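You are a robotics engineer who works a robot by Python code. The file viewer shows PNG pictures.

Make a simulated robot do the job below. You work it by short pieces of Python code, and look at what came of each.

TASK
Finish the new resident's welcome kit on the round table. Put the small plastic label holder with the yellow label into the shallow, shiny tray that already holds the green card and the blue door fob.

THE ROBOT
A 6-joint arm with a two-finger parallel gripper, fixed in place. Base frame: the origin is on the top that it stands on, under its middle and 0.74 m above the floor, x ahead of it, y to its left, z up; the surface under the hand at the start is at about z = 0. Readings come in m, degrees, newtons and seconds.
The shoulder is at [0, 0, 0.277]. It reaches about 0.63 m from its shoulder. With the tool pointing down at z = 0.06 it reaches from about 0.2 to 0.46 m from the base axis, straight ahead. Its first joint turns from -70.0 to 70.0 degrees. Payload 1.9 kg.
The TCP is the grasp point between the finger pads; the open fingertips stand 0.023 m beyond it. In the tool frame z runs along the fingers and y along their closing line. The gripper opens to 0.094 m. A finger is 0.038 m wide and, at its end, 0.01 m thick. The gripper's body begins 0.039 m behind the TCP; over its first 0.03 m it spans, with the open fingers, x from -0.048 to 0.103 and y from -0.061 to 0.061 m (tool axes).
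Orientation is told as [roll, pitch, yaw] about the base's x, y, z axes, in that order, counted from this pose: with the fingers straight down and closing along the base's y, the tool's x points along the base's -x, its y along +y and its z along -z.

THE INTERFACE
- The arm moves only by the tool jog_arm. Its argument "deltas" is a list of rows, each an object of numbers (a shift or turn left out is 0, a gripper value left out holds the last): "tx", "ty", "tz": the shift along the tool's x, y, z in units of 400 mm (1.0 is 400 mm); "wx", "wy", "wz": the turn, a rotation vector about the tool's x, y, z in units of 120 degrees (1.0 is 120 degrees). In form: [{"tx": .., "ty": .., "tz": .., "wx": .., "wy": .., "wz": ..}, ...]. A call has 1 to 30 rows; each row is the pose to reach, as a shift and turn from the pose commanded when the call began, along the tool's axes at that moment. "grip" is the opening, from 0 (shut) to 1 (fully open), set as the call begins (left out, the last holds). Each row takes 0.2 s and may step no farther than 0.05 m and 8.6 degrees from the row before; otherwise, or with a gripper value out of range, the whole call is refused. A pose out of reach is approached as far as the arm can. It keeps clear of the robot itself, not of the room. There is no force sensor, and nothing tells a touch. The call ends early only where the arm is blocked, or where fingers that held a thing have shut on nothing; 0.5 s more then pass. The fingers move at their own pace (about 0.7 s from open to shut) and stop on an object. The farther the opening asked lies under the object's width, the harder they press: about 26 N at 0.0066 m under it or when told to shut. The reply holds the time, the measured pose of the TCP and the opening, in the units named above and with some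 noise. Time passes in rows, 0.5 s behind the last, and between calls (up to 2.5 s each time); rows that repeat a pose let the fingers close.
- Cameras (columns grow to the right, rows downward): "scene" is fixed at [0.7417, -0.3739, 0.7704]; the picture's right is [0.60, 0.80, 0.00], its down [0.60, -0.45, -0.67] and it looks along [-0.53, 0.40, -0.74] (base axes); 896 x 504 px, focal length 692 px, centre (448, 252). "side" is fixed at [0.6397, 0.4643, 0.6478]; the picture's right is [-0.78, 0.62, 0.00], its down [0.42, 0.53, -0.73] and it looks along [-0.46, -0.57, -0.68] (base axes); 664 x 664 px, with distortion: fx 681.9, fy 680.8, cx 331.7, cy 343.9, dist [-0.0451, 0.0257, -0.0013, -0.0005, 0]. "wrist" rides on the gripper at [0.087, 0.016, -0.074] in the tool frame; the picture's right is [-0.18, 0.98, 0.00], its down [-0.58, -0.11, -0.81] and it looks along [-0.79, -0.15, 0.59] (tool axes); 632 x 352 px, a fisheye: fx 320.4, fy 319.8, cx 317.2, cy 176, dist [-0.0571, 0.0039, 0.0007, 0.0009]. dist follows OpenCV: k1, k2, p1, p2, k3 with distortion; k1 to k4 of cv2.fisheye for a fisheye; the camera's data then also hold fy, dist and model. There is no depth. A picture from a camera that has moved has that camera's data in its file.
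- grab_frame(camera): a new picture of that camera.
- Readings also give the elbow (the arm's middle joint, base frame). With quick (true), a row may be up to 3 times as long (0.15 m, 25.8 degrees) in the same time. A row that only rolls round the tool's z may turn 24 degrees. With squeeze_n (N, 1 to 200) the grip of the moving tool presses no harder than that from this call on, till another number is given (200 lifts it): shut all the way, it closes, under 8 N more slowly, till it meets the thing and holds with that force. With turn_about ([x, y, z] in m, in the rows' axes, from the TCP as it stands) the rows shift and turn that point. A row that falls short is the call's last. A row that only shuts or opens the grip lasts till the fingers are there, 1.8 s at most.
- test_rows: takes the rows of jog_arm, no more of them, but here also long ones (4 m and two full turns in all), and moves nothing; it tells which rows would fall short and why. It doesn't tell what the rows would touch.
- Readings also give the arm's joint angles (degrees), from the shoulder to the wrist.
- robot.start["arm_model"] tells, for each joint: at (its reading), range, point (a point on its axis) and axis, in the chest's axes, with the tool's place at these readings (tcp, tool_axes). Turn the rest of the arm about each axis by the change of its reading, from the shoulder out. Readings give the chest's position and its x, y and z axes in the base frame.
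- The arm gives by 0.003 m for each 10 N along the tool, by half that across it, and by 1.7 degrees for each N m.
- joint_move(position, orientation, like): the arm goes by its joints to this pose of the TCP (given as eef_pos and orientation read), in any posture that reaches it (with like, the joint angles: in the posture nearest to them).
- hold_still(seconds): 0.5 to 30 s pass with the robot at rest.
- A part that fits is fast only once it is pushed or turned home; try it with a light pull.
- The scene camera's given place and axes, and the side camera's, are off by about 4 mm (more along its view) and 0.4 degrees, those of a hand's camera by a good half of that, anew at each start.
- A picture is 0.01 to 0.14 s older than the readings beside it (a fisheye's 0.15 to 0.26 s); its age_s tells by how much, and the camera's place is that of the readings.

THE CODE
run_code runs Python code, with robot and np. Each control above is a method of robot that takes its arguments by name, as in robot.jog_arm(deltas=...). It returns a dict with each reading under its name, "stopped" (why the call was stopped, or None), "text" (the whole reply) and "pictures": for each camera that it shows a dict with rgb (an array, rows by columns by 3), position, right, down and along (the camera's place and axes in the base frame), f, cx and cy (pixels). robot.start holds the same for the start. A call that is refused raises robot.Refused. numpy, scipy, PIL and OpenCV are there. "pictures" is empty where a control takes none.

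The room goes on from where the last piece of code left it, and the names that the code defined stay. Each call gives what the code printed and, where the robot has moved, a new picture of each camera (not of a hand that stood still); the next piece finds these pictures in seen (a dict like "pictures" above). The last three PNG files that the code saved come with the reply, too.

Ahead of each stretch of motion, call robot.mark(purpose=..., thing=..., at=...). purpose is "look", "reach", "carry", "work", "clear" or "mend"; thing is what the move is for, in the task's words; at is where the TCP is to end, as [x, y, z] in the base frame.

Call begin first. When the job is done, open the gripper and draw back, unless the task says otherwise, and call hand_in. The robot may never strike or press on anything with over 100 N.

Request:
begin()

```text
The code runs in /workdir/runs/start0.
time: 0.0
eef_pos: [0.3285, -0.1456, 0.2173]
orientation: [-0.2, -0.1, 0.0]
width: 0.0939
joint angles: [24.0, 36.6, 0.0, 84.8, -18.9, 68.7, -42.8]
elbow: [0.1583, -0.0706, 0.4701]
chest position: [-0.0003, -0.0012, 0.2771]
chest axes: [[1.0, 0.0, 0.0], [0.0, 1.0, 0.0], [0.0, 0.0, 1.0]]
at 0 s; pictures: scene, wrist, side
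```

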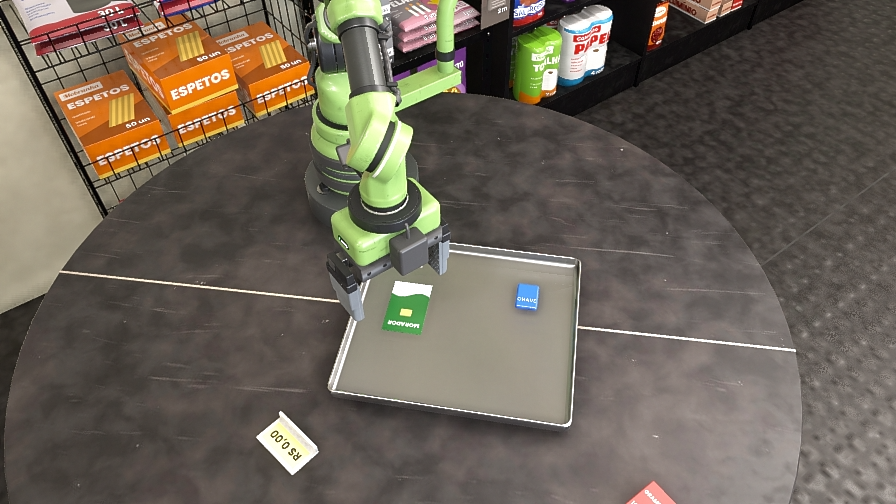

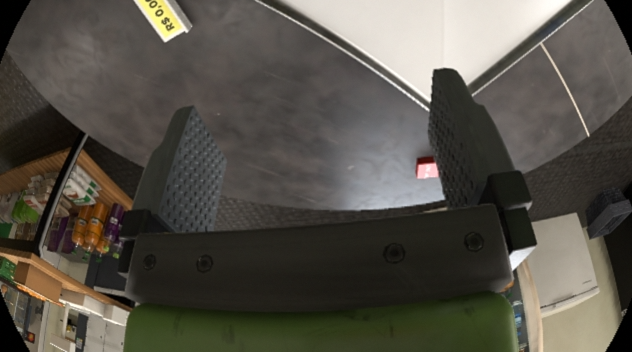

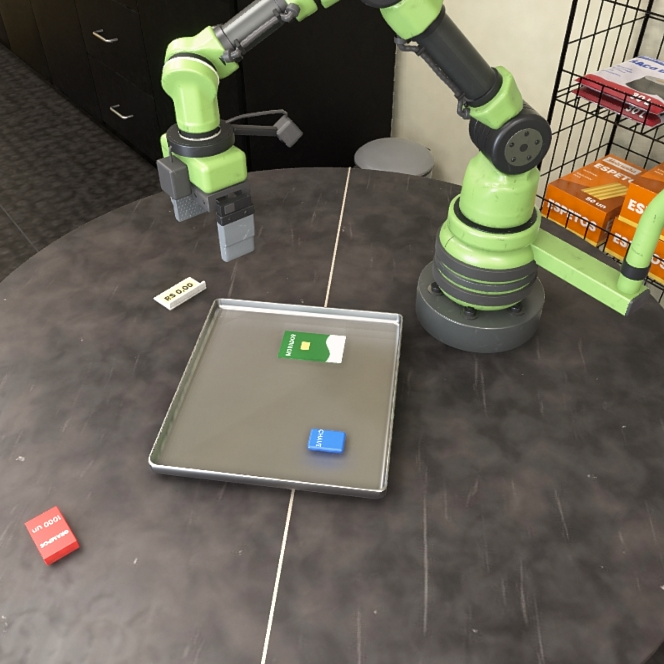

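```python
import cv2
from PIL import Image
S=robot.start
print({k:v for k,v in S.items() if k not in('pictures',)})
for k,p in S['pictures'].items():
    print(k,{a:b for a,b in p.items() if a!='rgb'})
def crop(p,box,sc,name):
    im=Image.fromarray(np.asarray(p['rgb'],dtype=np.uint8)).crop(box)
    im=im.resize((im.width*sc,im.height*sc),Image.BICUBIC); im.save(name)
P=S['pictures']
crop(P['scene'],(245,400,335,485),10,'a.png')
crop(P['side'],(145,265,220,320),12,'b.png')
crop(P['wrist'],(120,0,210,55),10,'c.png')
```

```text
{'stopped': None, 'text': 'time: 0.0\neef_pos: [0.3285, -0.1456, 0.2173]\norientation: [-0.2, -0.1, 0.0]\nwidth: 0.0939\njoint angles: [24.0, 36.6, 0.0, 84.8, -18.9, 68.7, -42.8]\nelbow: [0.1583, -0.0706, 0.4701]\nchest position: [-0.0003, -0.0012, 0.2771]\nchest axes: [[1.0, 0.0, 0.0], [0.0, 1.0, 0.0], [0.0, 0.0, 1.0]]', 'time': 0.0, 'eef_pos': [0.3285, -0.1456, 0.2173], 'orientation': [-0.2, -0.1, 0.0], 'width': 0.0939, 'joint angles': [24.0, 36.6, 0.0, 84.8, -18.9, 68.7, -42.8], 'elbow': [0.1583, -0.0706, 0.4701], 'chest position': [-0.0003, -0.0012, 0.2771], 'chest axes': [[1.0, 0.0, 0.0], [0.0, 1.0, 0.0], [0.0, 0.0, 1.0]], 'arm_model': {'at': [23.99, 36.62, 0.0, 84.75, -18.95, 68.67, -42.81], 'range': [[-68.0, 68.0], [-84.0, 118.0], [0.0, 0.0], [2.0, 147.0], [-164.0, 164.0], [-164.0, 164.0], [-172.0, 172.0]], 'point': [[0.0, 0.0, -0.107], [0.0, 0.0, 0.0], [0.0421, -0.0187, 0.062], [0.1582, -0.0704, 0.1922], [0.2203, -0.0981, 0.1793], [0.3277, -0.1459, 0.1077], [0.3278, -0.146, 0.0477]], 'axis': [[0.0, 0.0, -1.0], [0.4066, 0.9136, 0.0], [0.0, 0.0, 0.0], [0.4066, 0.9136, 0.0], [0.78, -0.3472, -0.5206], [0.5894, 0.6341, -0.5005], [0.002, -0.0023, -1.0]], 'slides': [False, False, False, False, False, False, False], 'tcp': [0.328, -0.1462, -0.0593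], 'tool_axes': [[-1.0, 0.0, -0.002], [0.0, 1.0, -0.0023], [0.002, -0.0023, -1.0]]}}
scene {'position': array([ 0.7417, -0.3739,  0.7704]), 'right': array([0.5997, 0.8003, 0.    ]), 'down': array([ 0.5959, -0.4465, -0.6674]), 'along': array([-0.5341,  0.4002, -0.7447]), 'f': 692.4, 'cx': 448.0, 'cy': 252.0, 'age_s': 0.057}
wrist {'position': array([ 0.2408, -0.1299,  0.2919]), 'right': array([ 0.1838,  0.983 , -0.0013]), 'down': array([ 0.5803, -0.1075,  0.8073]), 'along': array([ 0.7934, -0.1491, -0.5901]), 'f': 320.4, 'cx': 317.2, 'cy': 176.0, 'fy': 319.8, 'dist': array([-0.0571,  0.0039,  0.0007,  0.0009]), 'model': 'fisheye', 'age_s': 0.249}
side {'position': array([0.6397, 0.4643, 0.6478]), 'right': array([-0.7826,  0.6225,  0.    ]), 'down': array([ 0.4239,  0.5329, -0.7323]), 'along': array([-0.4559, -0.5732, -0.6809]), 'f': 681.9, 'cx': 331.7, 'cy': 343.9, 'fy': 680.8, 'dist': array([-0.0451,  0.0257, -0.0013, -0.0005,  0.    ]), 'model': 'radial', 'age_s': 0.089}
at 0 s; pictures: a.png, b.png, c.png
```

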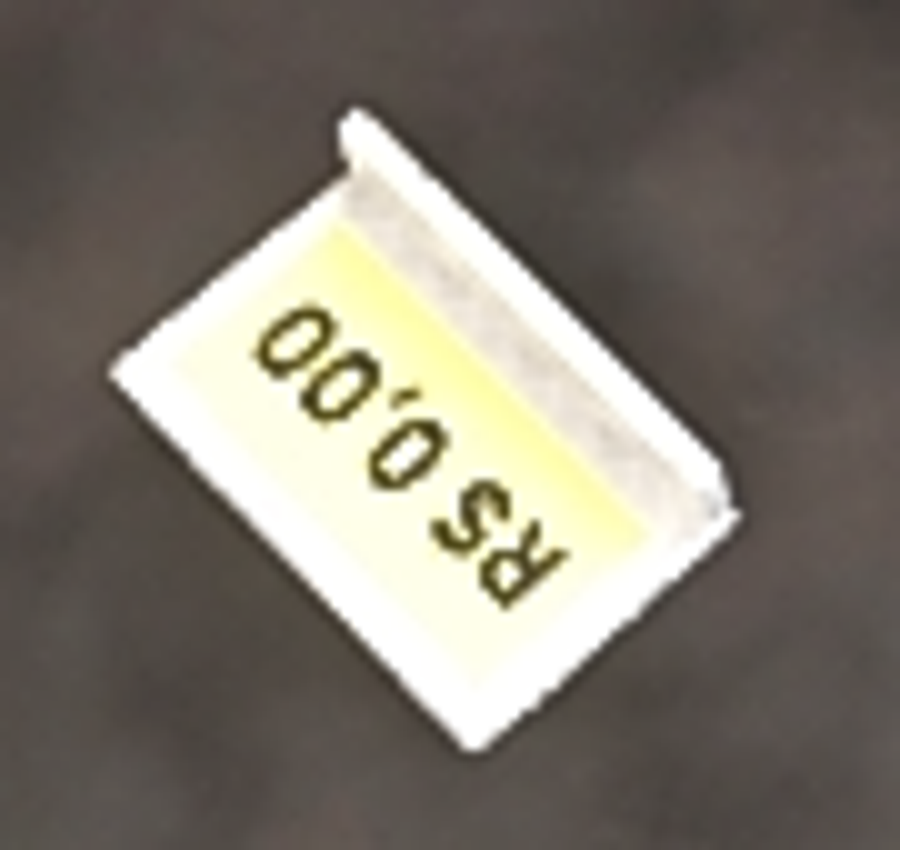

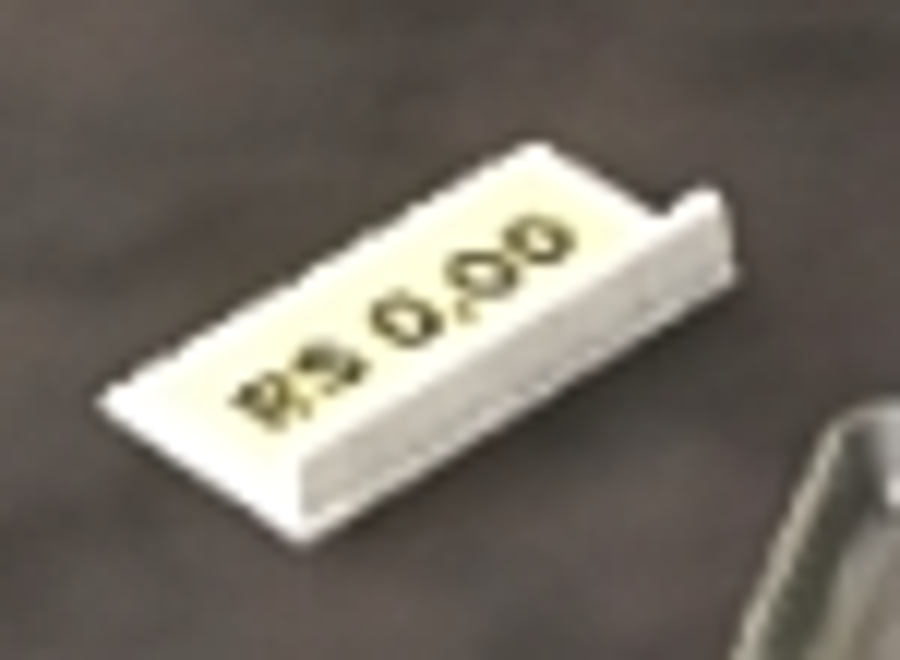

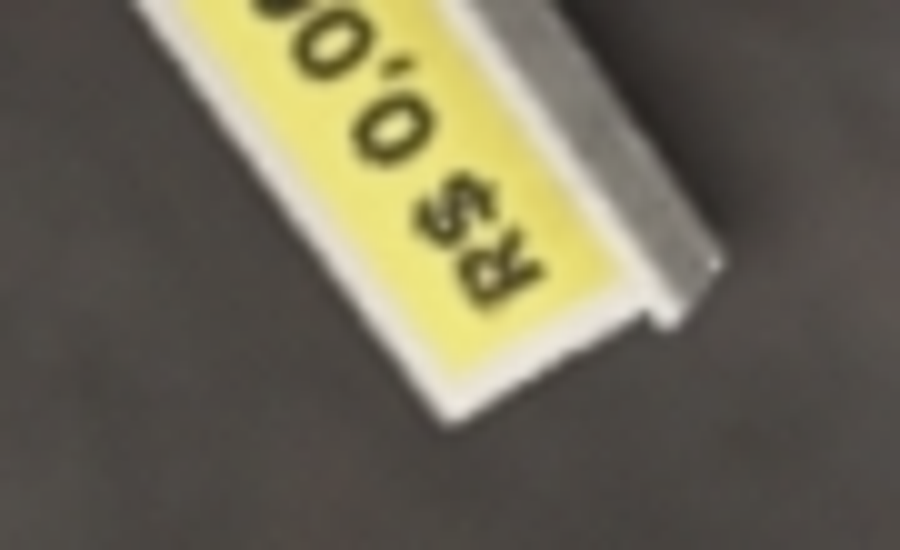

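```python
def ray(p,u,v):
    fx=p['f'];fy=p.get('fy',fx)
    K=np.array([[fx,0,p['cx']],[0,fy,p['cy']],[0,0,1.]])
    pt=np.array([[[u,v]]],float)
    m=p.get('model')
    if m=='fisheye': x,y=cv2.fisheye.undistortPoints(pt,K,np.array(p['dist'],float))[0,0]
    elif m: x,y=cv2.undistortPoints(pt,K,np.array(p['dist'],float))[0,0]
    else: x,y=(u-p['cx'])/fx,(v-p['cy'])/fy
    d=x*np.array(p['right'])+y*np.array(p['down'])+np.array(p['along'])
    return np.array(p['position']),d/np.linalg.norm(d)
def onz(p,u,v,z=0):
    o,d=ray(p,u,v); return o+d*(z-o[2])/d[2]
def tri(rs):
    A=np.zeros((3,3));b=np.zeros(3)
    for o,d in rs:
        M=np.eye(3)-np.outer(d,d);A+=M;b+=M@o
    x=np.linalg.solve(A,b)
    return x,[round(float(np.linalg.norm(np.cross(x-o,d))),4) for o,d in rs]
def proj(p,X):
    X=np.atleast_2d(X)-p['position']
    c=np.stack([X@p['right'],X@p['down'],X@p['along']],1)
    fx=p['f'];fy=p.get('fy',fx)
    K=np.array([[fx,0,p['cx']],[0,fy,p['cy']],[0,0,1.]])
    if p.get('model')=='fisheye':
        return cv2.fisheye.projectPoints(c[None],np.zeros(3),np.zeros(3),K,np.array(p['dist'],float))[0][0]
    return cv2.projectPoints(c,np.zeros(3),np.zeros(3),K,np.array(p.get('dist',np.zeros(5)),float))[0][:,0]
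np.set_printoptions(precision=4,suppress=True)
sc=lambda x,y:(245+x/10-.5,400+y/10-.5)
sd=lambda x,y:(145+x/12-.5,265+y/12-.5)
wr=lambda x,y:(120+x/10-.5,y/10-.5)
pts={'free_near':dict(scene=sc(108,370),side=sd(538,140)),
'free_far':dict(scene=sc(473,755),side=sd(97,402),wrist=wr(450,428)),
'liptop_near':dict(scene=sc(352,108),side=sd(712,188)),
'liptop_far':dict(scene=sc(715,465),side=sd(298,462),wrist=wr(668,330)),
'lipbot_far':dict(scene=sc(742,515),side=sd(302,548),wrist=wr(724,262))}
for k,v in pts.items():
    print(k,tri([ray(P[c],*uv) for c,uv in v.items()]),[ (c,onz(P[c],*uv,0.002)) for c,uv in v.items()])
tr={'A':dict(scene=(329,391),side=(217,299)),'B':dict(scene=(571,426),side=(149,464)),'C':dict(scene=(580,260),side=(385,492))}
for k,v in tr.items(): print(k,tri([ray(P[c],*uv) for c,uv in v.items()]))
print('D',onz(P['side'],402,315,0.02))
print('fob',tri([ray(P['scene'],527,296),ray(P['side'],327,438)]))
print('chip',tri([ray(P['scene'],405.5,312.5),ray(P['side'],305,346)]))
for uv in [(394,281),(433,284),(421,334),(382,330)]: print(onz(P['scene'],*uv,0.003))
crop(P['scene'],(315,230,595,440),4,'a.png')
crop(P['side'],(135,285,415,510),4,'b.png')
```

```text
free_near (array([ 0.2926, -0.3258,  0.0115]), [0.0026, 0.0026]) [('scene', array([ 0.2901, -0.3252,  0.002 ])), ('side', array([ 0.2844, -0.3393,  0.002 ]))]
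free_far (array([ 0.3581, -0.3164,  0.0074]), [0.0046, 0.0021, 0.0036]) [('scene', array([ 0.3594, -0.3132,  0.002 ])), ('side', array([ 0.355 , -0.3264,  0.002 ])), ('wrist', array([ 0.357 , -0.3214,  0.002 ]))]
liptop_near (array([ 0.2872, -0.2877,  0.0244]), [0.0022, 0.0022]) [('scene', array([ 0.2762, -0.2852,  0.002 ])), ('side', array([ 0.2719, -0.3162,  0.002 ]))]
liptop_far (array([ 0.35  , -0.2781,  0.0196]), [0.0046, 0.0009, 0.0039]) [('scene', array([ 0.3446, -0.2728,  0.002 ])), ('side', array([ 0.3409, -0.3001,  0.002 ])), ('wrist', array([ 0.3546, -0.2911,  0.002 ]))]
lipbot_far (array([ 0.3507, -0.2773,  0.0064]), [0.0047, 0.0017, 0.0041]) [('scene', array([ 0.3521, -0.2735,  0.002 ])), ('side', array([ 0.3486, -0.285 ,  0.002 ])), ('wrist', array([ 0.3489, -0.2817,  0.002 ]))]
A (array([ 0.3015, -0.2281,  0.0315]), [0.0043, 0.0043])
B (array([ 0.5137, -0.0256,  0.032 ]), [0.0031, 0.0031])
C (array([0.3318, 0.1656, 0.0306]), [0.0035, 0.0035])
D [ 0.1039 -0.0493  0.02  ]
fob (array([0.3326, 0.0651, 0.0259]), [0.0039, 0.0039])
chip (array([ 0.2536, -0.0818,  0.0202]), [0.0029, 0.0029])
[ 0.1896 -0.057   0.003 ]
[ 0.2276 -0.0155  0.003 ]
[ 0.2881 -0.0794  0.003 ]
[ 0.2511 -0.1178  0.003 ]
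at 0 s; pictures: a.png, b.png
```

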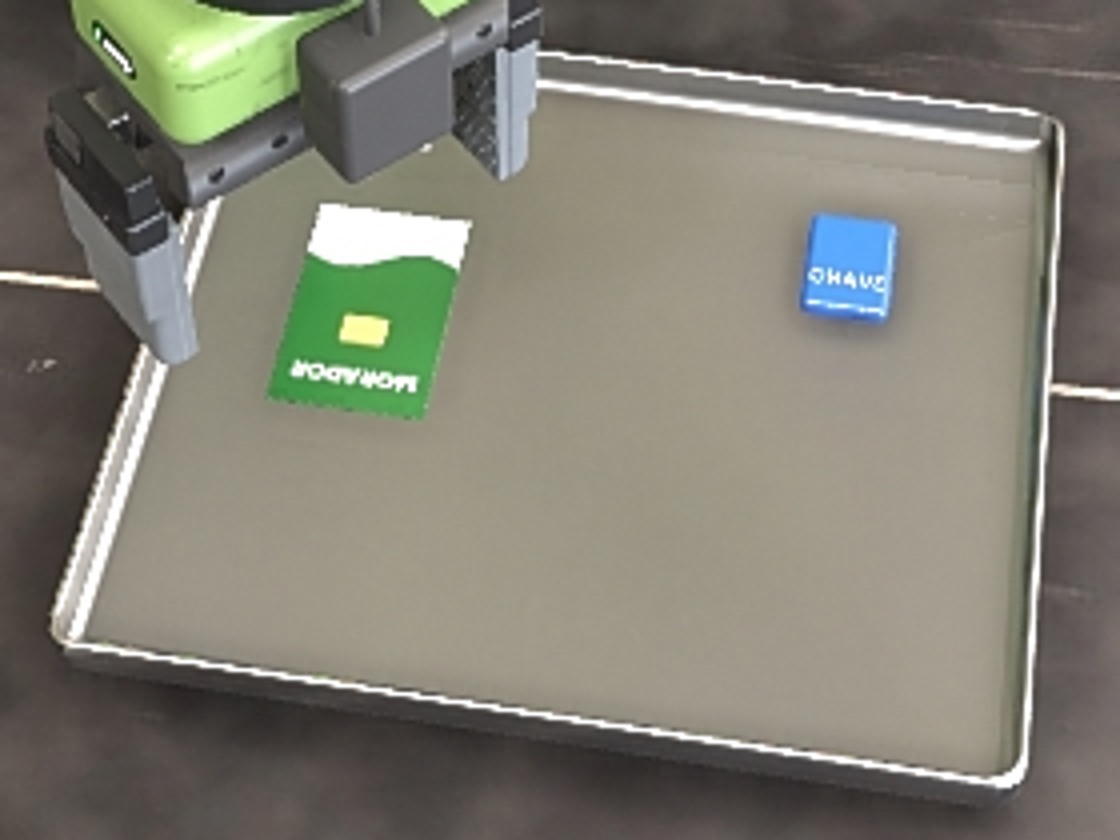

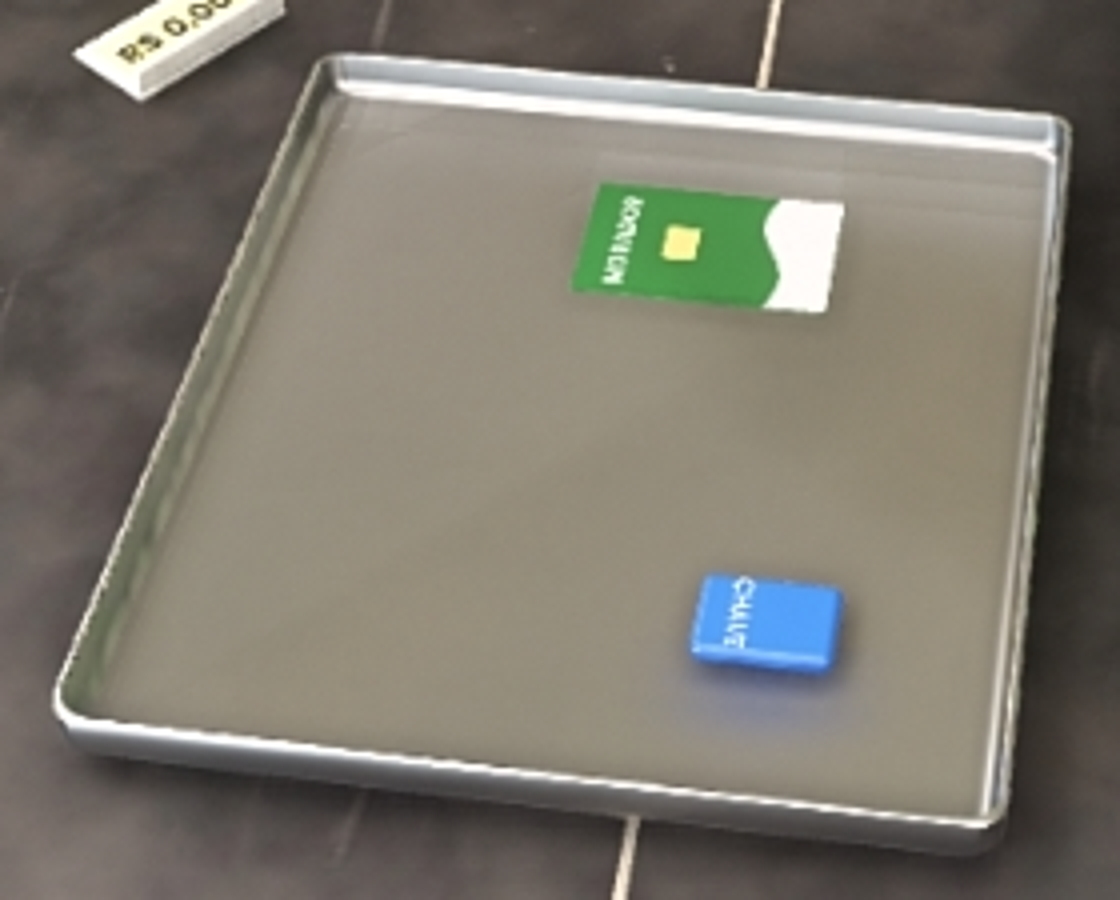

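```python
from scipy.spatial.transform import Rotation as Rot
R0=np.diag([-1.,1,-1])
def Rof(o): return Rot.from_euler('xyz',o,degrees=True).as_matrix()@R0
def avg(cam,n=4):
    fr=[robot.grab_frame(camera=cam) for _ in range(n)]
    p=dict(fr[-1]['pictures'][cam]); p['rgb']=np.mean([f['pictures'][cam]['rgb'] for f in fr],0)
    return p,fr
A={}
for c in ['scene','side','wrist']:
    A[c],fr=avg(c,3)
print(fr[-1]['text'])
def overlay(p,box,s,name,pts=(),lines=(),gamma=1):
    a=np.asarray(p['rgb'],float); a=255*(a/255)**gamma
    im=Image.fromarray(a.astype(np.uint8)).crop(box)
    im=np.array(im.resize((im.width*s,im.height*s),Image.BICUBIC))
    f=lambda X:tuple(int(round(v)) for v in (proj(p,X)[0]+.5-box[:2])*s)
    for X in pts: cv2.circle(im,f(X),3,(255,0,0),-1)
    for X,Y in lines: cv2.line(im,f(X),f(Y),(255,0,0),1)
    Image.fromarray(im).save(name)
T=np.array(S['eef_pos']);R=Rof(S['orientation'])
tips=[T+R@np.array([x,y,0.023]) for x in(-.019,0,.019) for y in(-.057,-.047,.047,.057)]
overlay(A['scene'],(315,210,465,330),7,'a.png',tips)
overlay(A['side'],(155,170,275,275),8,'b.png',tips)
overlay(A['wrist'],(100,40,560,260),3,'c.png',tips,gamma=.7)
```

```text
taken
at 0 s; pictures: a.png, b.png, c.png
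```

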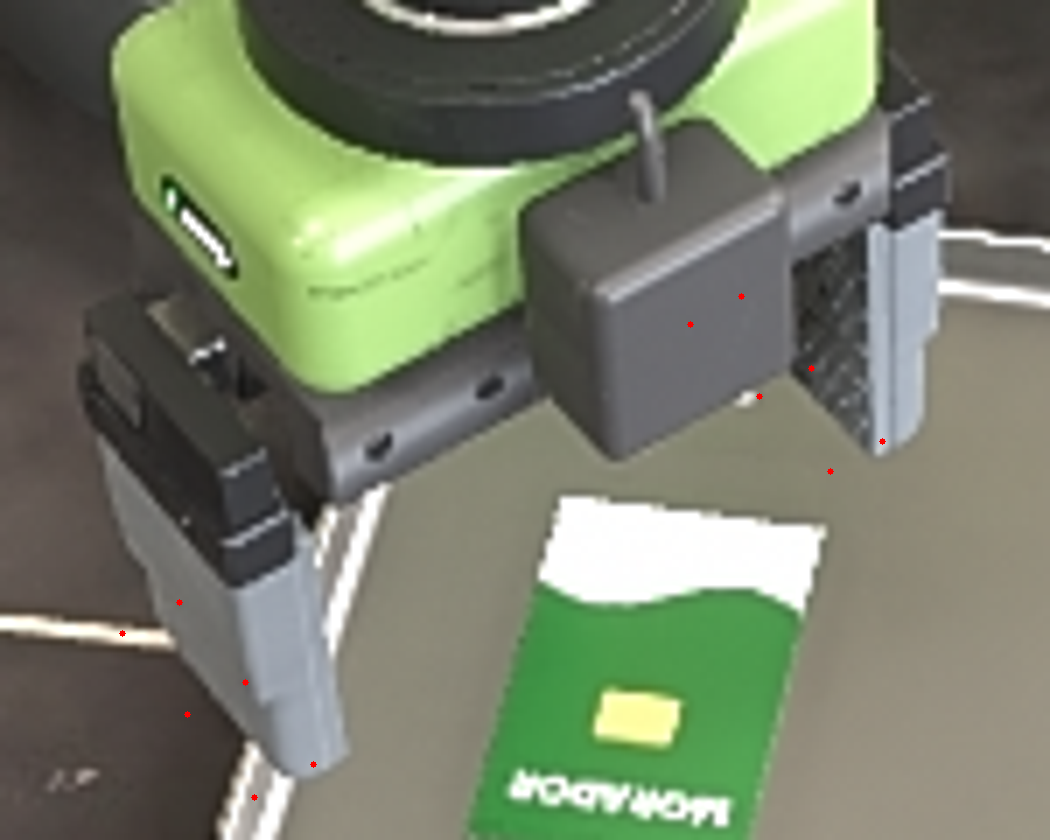

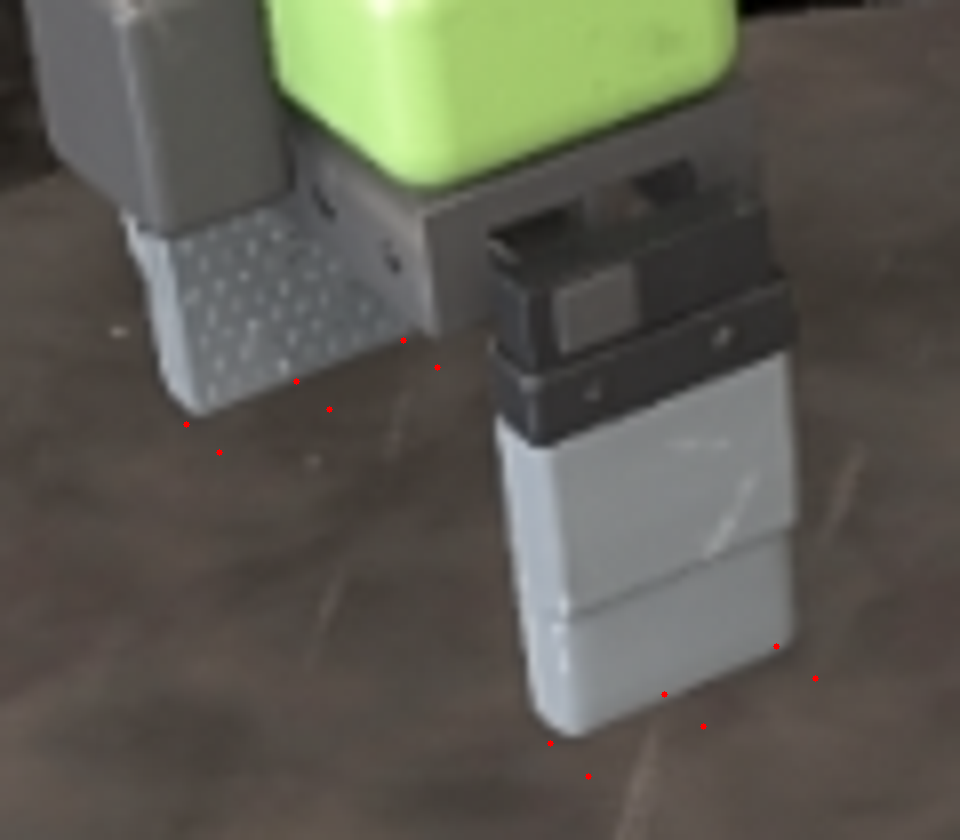

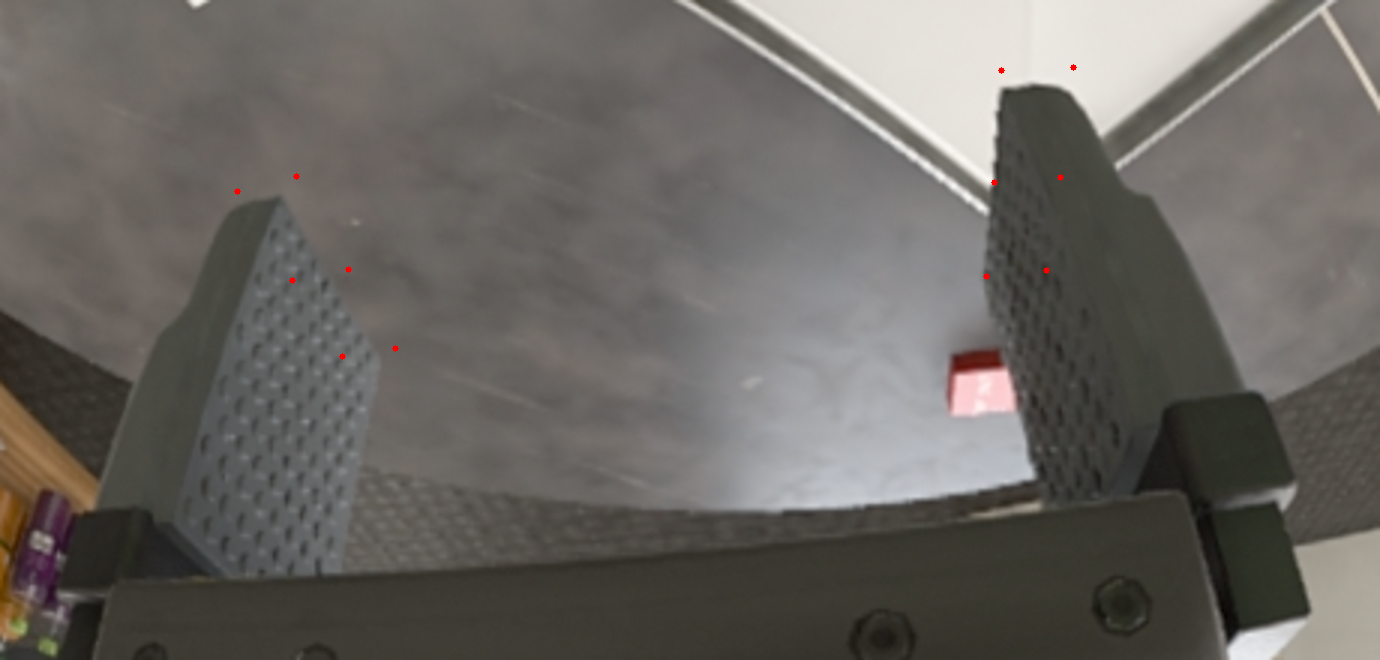

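```python
from scipy.optimize import least_squares
def cp(box,s): return lambda x,y:(box[0]+x/s-.5,box[1]+y/s-.5)
f1=cp((315,210),7);f2=cp((155,170),8);f3=cp((100,40),3);t1=cp((315,230),4);t2=cp((135,285),4)
def tip(x,y): return T+R@np.array([x,y,0.023])
known=[('scene',tip(-.019,.047),f1(876,460)),('scene',tip(-.019,.057),f1(925,432)),('scene',tip(-.019,-.047),f1(350,752)),('scene',tip(-.019,-.057),f1(293,786)),
('side',tip(-.019,-.047),f2(199,419)),('side',tip(-.019,.057),f2(568,744)),('side',tip(.019,.057),f2(795,644)),('side',tip(-.019,.047),f2(533,712)),
('wrist',tip(.019,-.047),f3(281,194)),('wrist',tip(-.019,-.047),f3(381,358)),('wrist',tip(.019,.047),f3(1002,86)),('wrist',tip(-.019,.047),f3(985,284))]
def seam(p,a,b,n=12):
    g=np.asarray(p['rgb'],float).mean(2);a=np.array(a,float);b=np.array(b,float);d=(b-a)/np.linalg.norm(b-a);nn=np.array([-d[1],d[0]])
    from scipy.ndimage import map_coordinates
    out=[]
    for t in np.linspace(0,1,n):
        c=a+(b-a)*t;s=np.linspace(-5,5,41);q=c+s[:,None]*nn
        v=map_coordinates(g,[q[:,1],q[:,0]],order=1);w=np.clip(v-(v.max()+np.median(v))/2,0,None)
        out.append(c+nn*(w@s)/w.sum())
    return out
seams=[('scene',q) for q in seam(A['scene'],(68,272),(330,300))+seam(A['scene'],(586,327),(790,350))]+[('side',q) for q in seam(A['side'],(349,174),(326,300))+seam(A['side'],(292,497),(264,658))]+[('wrist',q) for q in seam(A['wrist'],(545,48),(587,130),6)]
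card={'scene':[t1(320,204),t1(472,220),t1(423,419),t1(266,399)],'side':[t2(845,202),t2(826,313),t2(572,291),t2(601,183)]}
def adj(p,d):
    q=dict(p);Rm=Rot.from_rotvec(d[3:]).as_matrix()
    q['position']=p['position']+d[:3]
    for k in('right','down','along'): q[k]=Rm@p[k]
    return q
def hold(h):
    x,y,a,L,W,t,H=h;u=np.array([np.cos(a),np.sin(a),0]);v=np.array([-u[1],u[0],0]);c=np.array([x,y,0]);z=np.array([0,0,1.])
    return {'free_near':c-u*L/2-v*W/2+z*t,'free_far':c+u*L/2-v*W/2+z*t*.6,'liptop_near':c-u*L/2+v*(W/2-.001)+z*H,'liptop_far':c+u*L/2+v*(W/2-.001)+z*H,'lipbot_far':c+u*L/2+v*W/2+z*t*.5}
names=['scene','side','wrist']
def res(x):
    C={n:adj(A[n],x[6*i:6*i+6]) for i,n in enumerate(names)}
    r=[]
    for i,n in enumerate(names):
        k=.6 if n=='wrist' else 1
        r+=list(x[6*i:6*i+3]/(.004*k))+list(x[6*i+3:6*i+6]/np.radians(.35*k))
    for n,X,uv in known: r+=list((proj(C[n],X)[0]-uv)/(2 if n=='wrist' else 1))
    Hh=hold(x[18:25])
    for k,v in pts.items():
        for n,uv in v.items(): r+=list((proj(C[n],Hh[k])[0]-uv)/.8)
    a,b=x[25:27]
    for n,q in seams:
        X=onz(C[n],*q,0);r.append((X[0]*np.cos(a)+X[1]*np.sin(a)-b)/.001)
    cx,cy,cz,ca,L,W=x[27:33];u=np.array([np.cos(ca),np.sin(ca),0]);v=np.array([-u[1],u[0],0]);c=np.array([cx,cy,cz])
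    cs=[c-u*L/2-v*W/2,c-u*L/2+v*W/2,c+u*L/2+v*W/2,c+u*L/2-v*W/2]
    for n in card:
        for X,uv in zip(cs,card[n]): r+=list((proj(C[n],X)[0]-uv)/.5)
    return np.array(r)
x0=np.r_[np.zeros(18),.32,-.3,.15,.068,.04,.003,.015,-.8,.24,.24,-.07,.003,-.8,.0856,.054]
so=least_squares(res,x0,x_scale=.01);x=so.x
print(so.cost,len(so.fun));print(x[:18].reshape(3,6));print('holder',x[18:25],np.degrees(x[20]));print('card',x[27:])
print(np.sqrt(np.diag(np.linalg.inv(so.jac.T@so.jac)))[18:])
C={n:adj(A[n],x[6*i:6*i+6]) for i,n in enumerate(names)};DX=x[:18].reshape(3,6).copy();HX=x[18:25].copy()
for k,v in pts.items(): print(k,tri([ray(C[c],*uv) for c,uv in v.items()]))
for k,v in tr.items(): print(k,tri([ray(C[c],*uv) for c,uv in v.items()]))
print('fob',tri([ray(C['scene'],527,296),ray(C['side'],327,438)]))
Hh=list(hold(HX).values())
overlay(C['scene'],(245,400,335,485),10,'a.png',Hh,gamma=2)
overlay(C['side'],(145,265,220,320),12,'b.png',Hh,gamma=2)
overlay(C['wrist'],(120,0,210,55),10,'c.png',Hh)
```

```text
12.062025531902458 138
[[ 0.0007 -0.0026 -0.0033 -0.0025  0.0058  0.003 ]
 [-0.0029  0.0013 -0.0053 -0.0017 -0.0041 -0.0009]
 [ 0.0003  0.0011 -0.0029  0.0009 -0.     -0.0002]]
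holder [ 0.3181 -0.3052  0.1815  0.0693  0.04    0.0029  0.015 ] 10.401094965899663
card [ 0.2409 -0.0779  0.0124 -0.8023  0.0854  0.0541]
[0.0008 0.0009 0.0094 0.0009 0.0007 0.0016 0.0011 0.0027 0.0009 0.0009
 0.0008 0.0006 0.0062 0.0006 0.0006]
free_near (array([ 0.2869, -0.3311,  0.0027]), [0.0001, 0.0001])
free_far (array([ 0.3563, -0.3187,  0.0021]), [0.0002, 0.0005, 0.0006])
liptop_near (array([ 0.2815, -0.2927,  0.0157]), [0.0003, 0.0003])
liptop_far (array([ 0.3481, -0.2803,  0.0144]), [0.0003, 0.001, 0.001])
lipbot_far (array([ 0.3488, -0.2794,  0.0011]), [0.0005, 0.0008, 0.0004])
A (array([ 0.2959, -0.2325,  0.0228]), [0.0018, 0.0018])
B (array([ 0.5098, -0.0284,  0.0239]), [0.0008, 0.0008])
C (array([0.3262, 0.1639, 0.0216]), [0.0005, 0.0005])
fob (array([0.3271, 0.0628, 0.017 ]), [0.0011, 0.0011])
at 0 s; pictures: a.png, b.png, c.png
```

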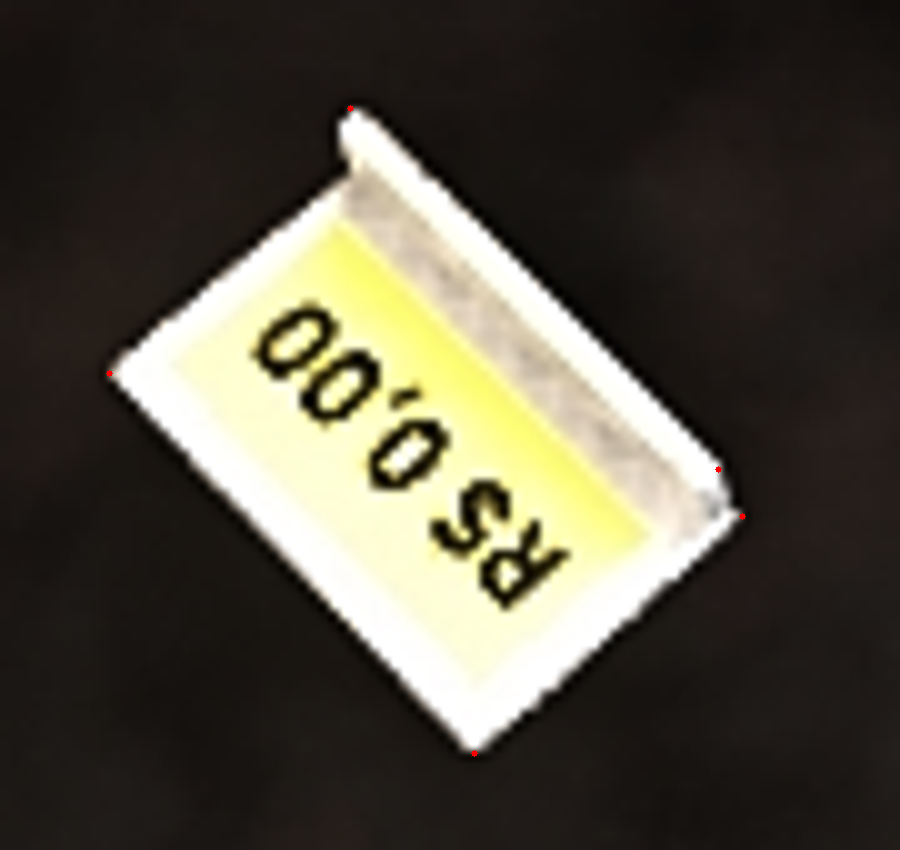

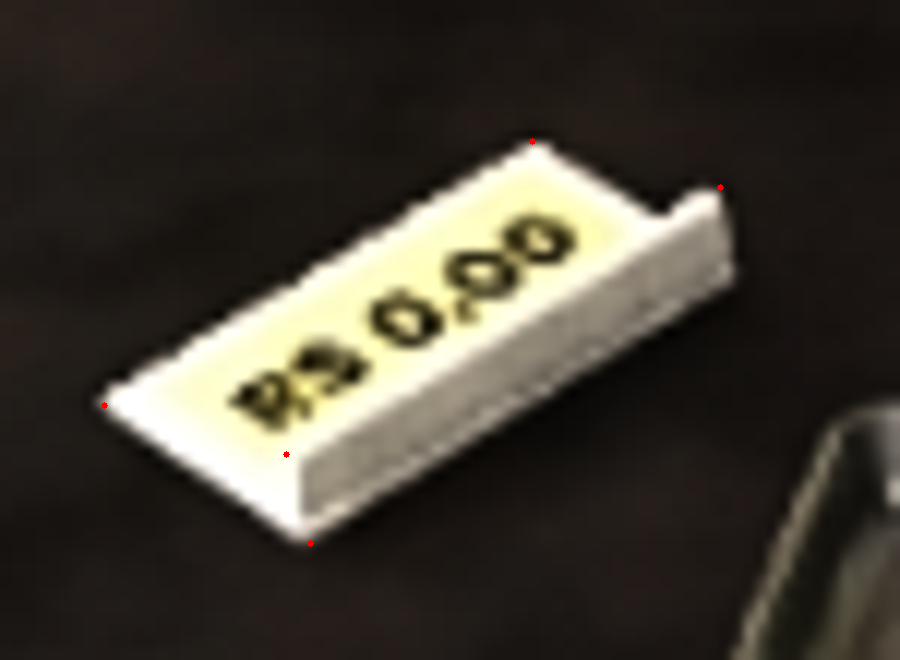

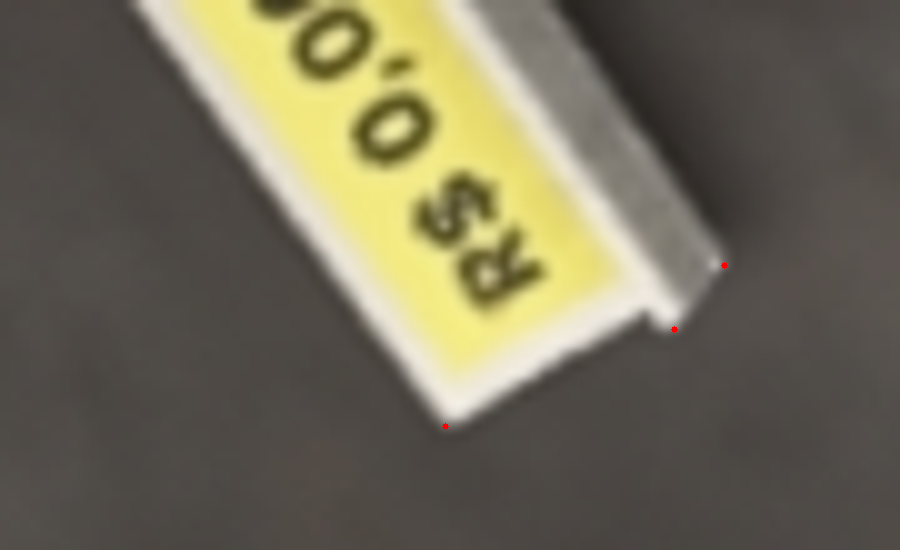

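```python
for a,b in zip(card['scene'],card['side']): print(tri([ray(C['scene'],*a),ray(C['side'],*b)]))
print('chip',tri([ray(C['scene'],*t1(364,329)),ray(C['side'],*t2(681,243))]))
overlay(C['scene'],(505,275,550,322),18,'a.png')
overlay(C['side'],(298,418,358,475),15,'b.png')
overlay(C['side'],(205,290,410,380),6,'c.png')
```

```text
(array([ 0.1919, -0.0663,  0.0128]), [0.0003, 0.0003])
(array([ 0.2311, -0.028 ,  0.0133]), [0.0001, 0.0001])
(array([ 0.2894, -0.0902,  0.0118]), [0.0001, 0.0001])
(array([ 0.2511, -0.1275,  0.0121]), [0.0003, 0.0003])
chip (array([ 0.2477, -0.0852,  0.0129]), [0.0002, 0.0002])
at 0 s; pictures: a.png, b.png, c.png
```

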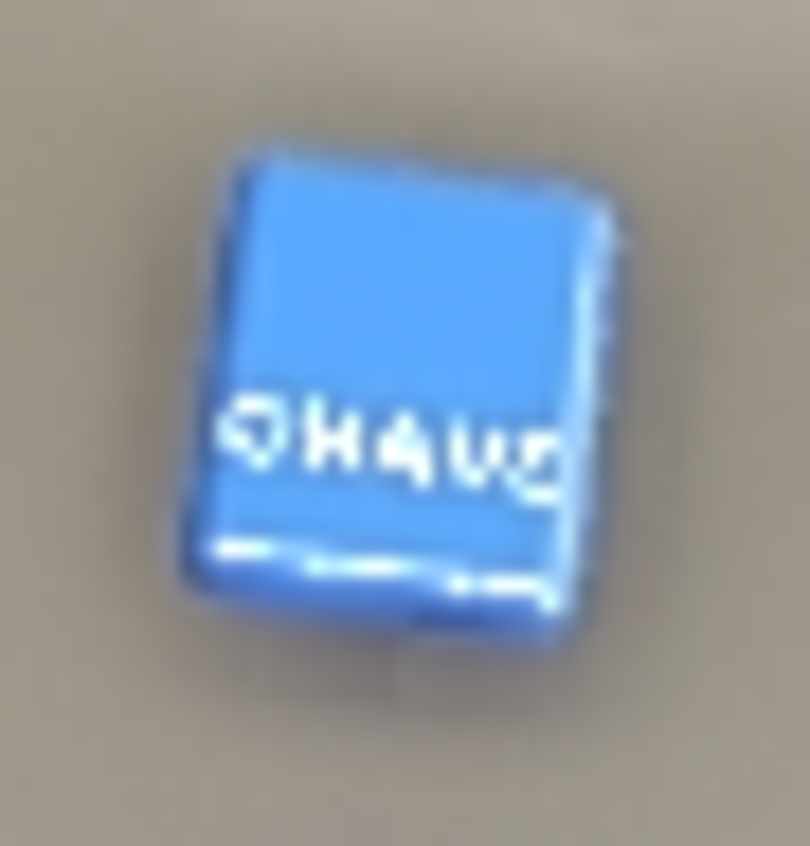

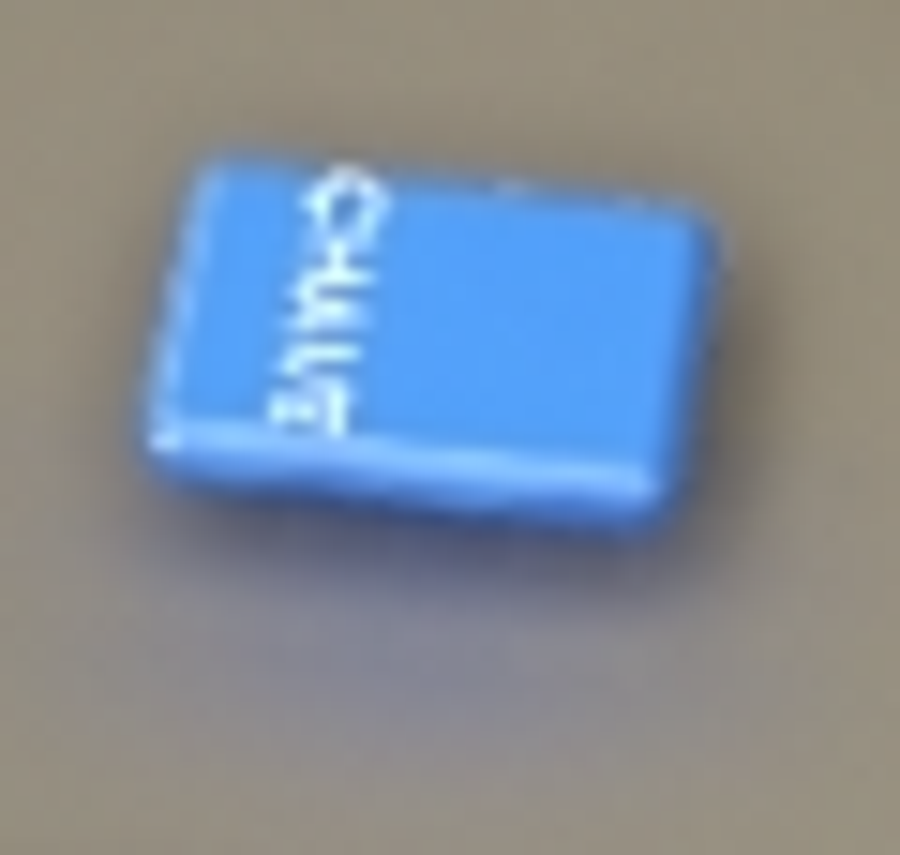

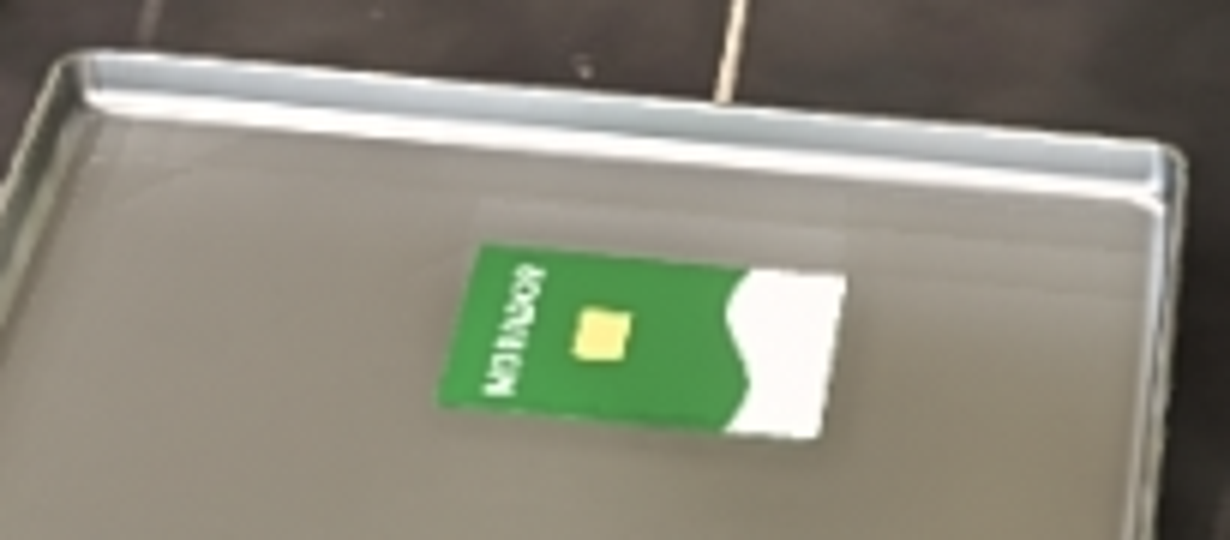

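```python
g1=cp((505,275),18);g2=cp((298,418),15)
for a,b in [((255,432),(347,200)),((400,455),(325,305)),((555,600),(162,440))]: print(tri([ray(C['scene'],*g1(*a)),ray(C['side'],*g2(*b))]))
cmdT=np.array([0.3283,-0.1459,0.2175]);cmdR=Rof([-0.15,-0.1,0])
def mkrows(poses):
    out=[]
    for p,Rm in poses:
        t=cmdR.T@(p-cmdT)/.4;w=np.degrees(Rot.from_matrix(cmdR.T@Rm).as_rotvec())/120
        out.append(dict(zip(['tx','ty','tz','wx','wy','wz'],map(float,np.r_[t,w]))))
    return out
def bez(ctrl,R1,n):
    from math import comb
    ctrl=np.array([cmdT]+list(ctrl));m=len(ctrl)-1;t=np.linspace(0,1,400)
    B=sum(comb(m,i)*((t**i*(1-t)**(m-i))[:,None])*ctrl[i] for i in range(m+1))
    s=np.r_[0,np.cumsum(np.linalg.norm(np.diff(B,axis=0),axis=1))];s/=s[-1]
    w=Rot.from_matrix(cmdR.T@R1).as_rotvec();out=[]
    for k in range(1,n+1):
        e=k/n;e=e*e*(3-2*e)
        out.append((np.array([np.interp(e,s,B[:,j]) for j in range(3)]),cmdR@Rot.from_rotvec(w*e).as_matrix()))
    return out
def go(poses,**kw):
    global cmdT,cmdR,last
    last=robot.jog_arm(deltas=mkrows(poses),**kw);print(last['text'])
    if last['stopped']: cmdT,cmdR=np.array(last['eef_pos']),Rof(last['orientation'])
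    else: cmdT,cmdR=poses[-1]
ya=HX[2];u=np.array([np.cos(ya),np.sin(ya),0]);v=np.array([-u[1],u[0],0])
lip=np.r_[HX[:2],0]+v*.0185;print(lip)
Rg=Rof([0,0,np.degrees(ya)]);Z=np.array([0,0,1.])
ap=bez([lip+Z*.16,lip+Z*.065],Rg,10)
print(robot.test_rows(deltas=mkrows(ap+[(lip+Z*.028,Rg),(lip+Z*.1,Rg),(np.array([.36,-.03,.1]),Rg),(np.array([.36,-.03,.04]),Rg)]))['text'])
```

```text
(array([0.3255, 0.0498, 0.0181]), [0.0001, 0.0001])
(array([0.3336, 0.0572, 0.0181]), [0.0001, 0.0001])
(array([0.3504, 0.0585, 0.0162]), [0.0002, 0.0002])
[ 0.3147 -0.287   0.    ]
every row is in reach
at 0 s; pictures: scene, wrist, side
```

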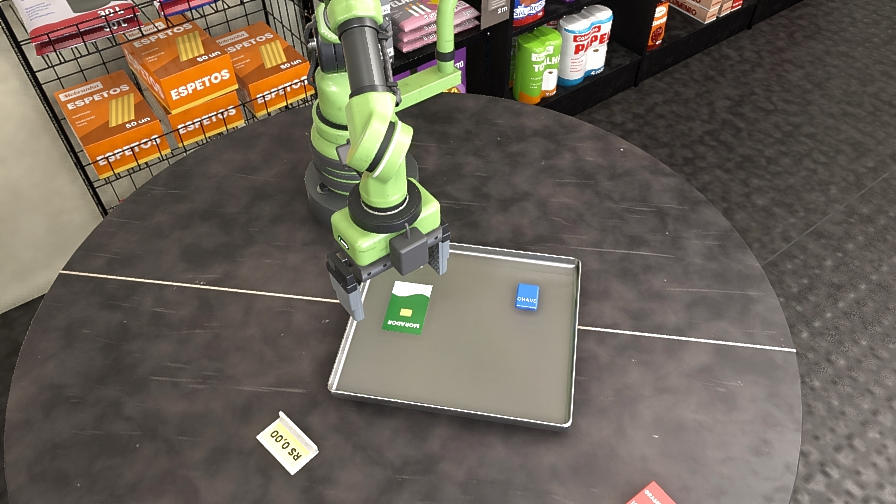

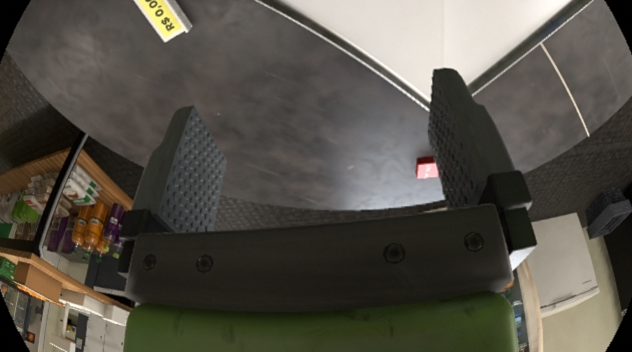

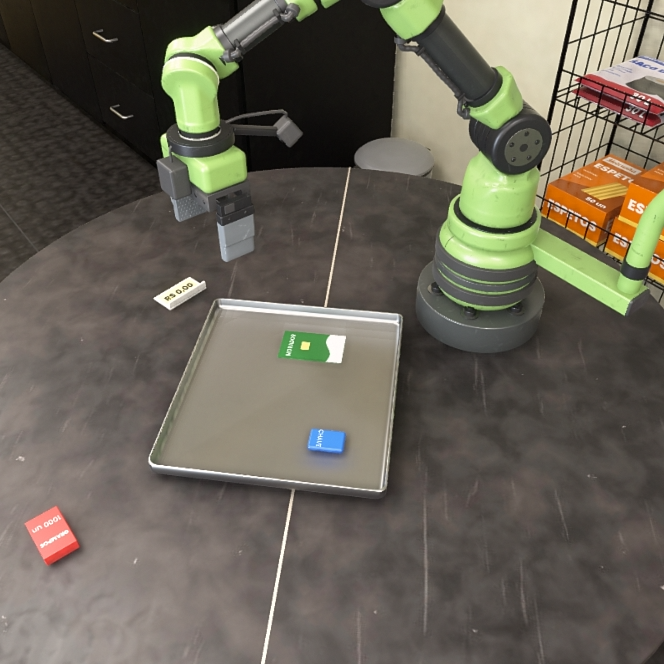

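```python
robot.mark(purpose='reach',thing='label holder',at=[float(a) for a in lip+Z*.0285])
ap=bez([lip+Z*.16,lip+Z*.055],Rg,10)
go(ap,grip=0.3)
```

```text
time: 2.6
eef_pos: [0.3163, -0.2869, 0.0542]
orientation: [-0.1, -0.2, 10.5]
width: 0.0278
joint angles: [42.3, 72.7, 0.0, 56.3, -15.8, 59.4, -68.7]
elbow: [0.1879, -0.1687, 0.3299]
joints allow a turn about the tool's z of: [240.0, -100.0]
chest position: [-0.0003, -0.0012, 0.2771]
chest axes: [[1.0, 0.0, 0.0], [0.0, 1.0, 0.0], [0.0, 0.0, 1.0]]
at 3 s; pictures: scene, wrist, side
```

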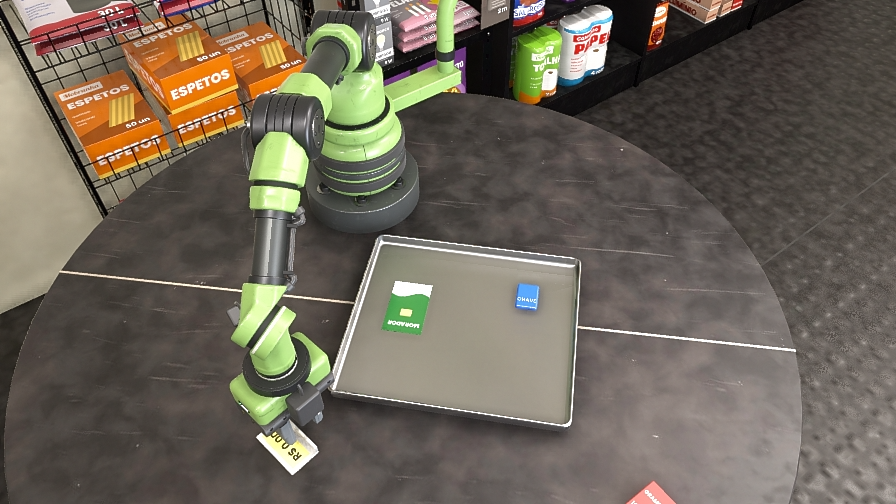

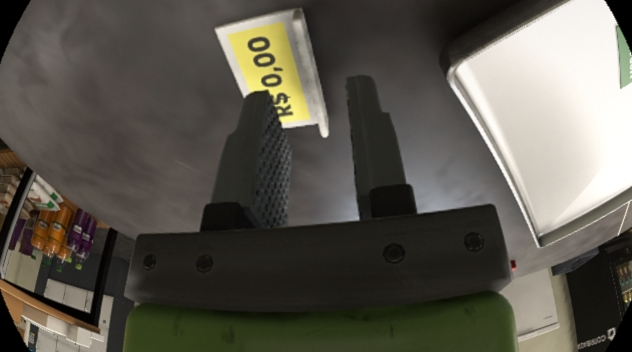

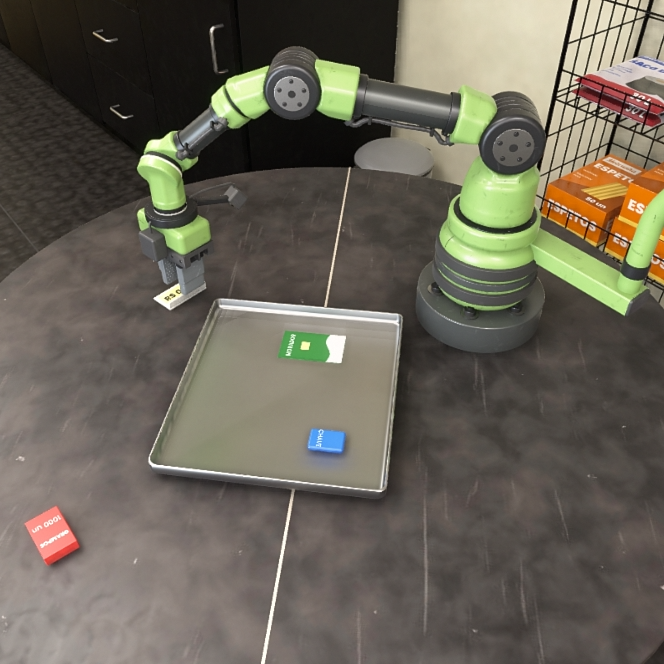

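```python
def wfix(p):
    B0=np.stack([A['wrist'][k] for k in('right','down','along')],1);B=np.stack([p[k] for k in('right','down','along')],1);M=B@B0.T
    return adj(p,np.r_[M@DX[2,:3],M@DX[2,3:]])
W=wfix(seen['wrist']);print(W['position'],seen['wrist']['position'])
def model(c,ya,z0=0):
    u=np.array([np.cos(ya),np.sin(ya),0]);v=np.array([-u[1],u[0],0]);c=np.r_[c[:2],z0]
    pr=[(-.02,0),(-.02,.003),(.017,.003),(.017,.015),(.02,.015),(.02,0)];L=[]
    for i,(a,b) in enumerate(pr):
        a2,b2=pr[(i+1)%6]
        L+=[(c+u*s+v*a+Z*b,c+u*s+v*a2+Z*b2) for s in(-.035,.035)]+[(c-u*.035+v*a+Z*b,c+u*.035+v*a+Z*b)]
    return L
T1=np.array(last['eef_pos']);R1=Rof(last['orientation']);w=last['width']/2
tp=[T1+R1@np.array([x,y,0.023]) for x in(-.019,.019) for y in(-w-.01,-w,w,w+.01)]
overlay(W,(200,0,410,180),5,'a.png',tp,model(HX,ya))
overlay(adj(seen['side'],DX[1]),(145,245,220,320),12,'b.png',tp)
overlay(adj(seen['scene'],DX[0]),(245,400,335,485),10,'c.png',tp)
```

```text
[ 0.2257 -0.2857  0.126 ] [ 0.2256 -0.2868  0.1289]
at 3 s; pictures: a.png, b.png, c.png
```

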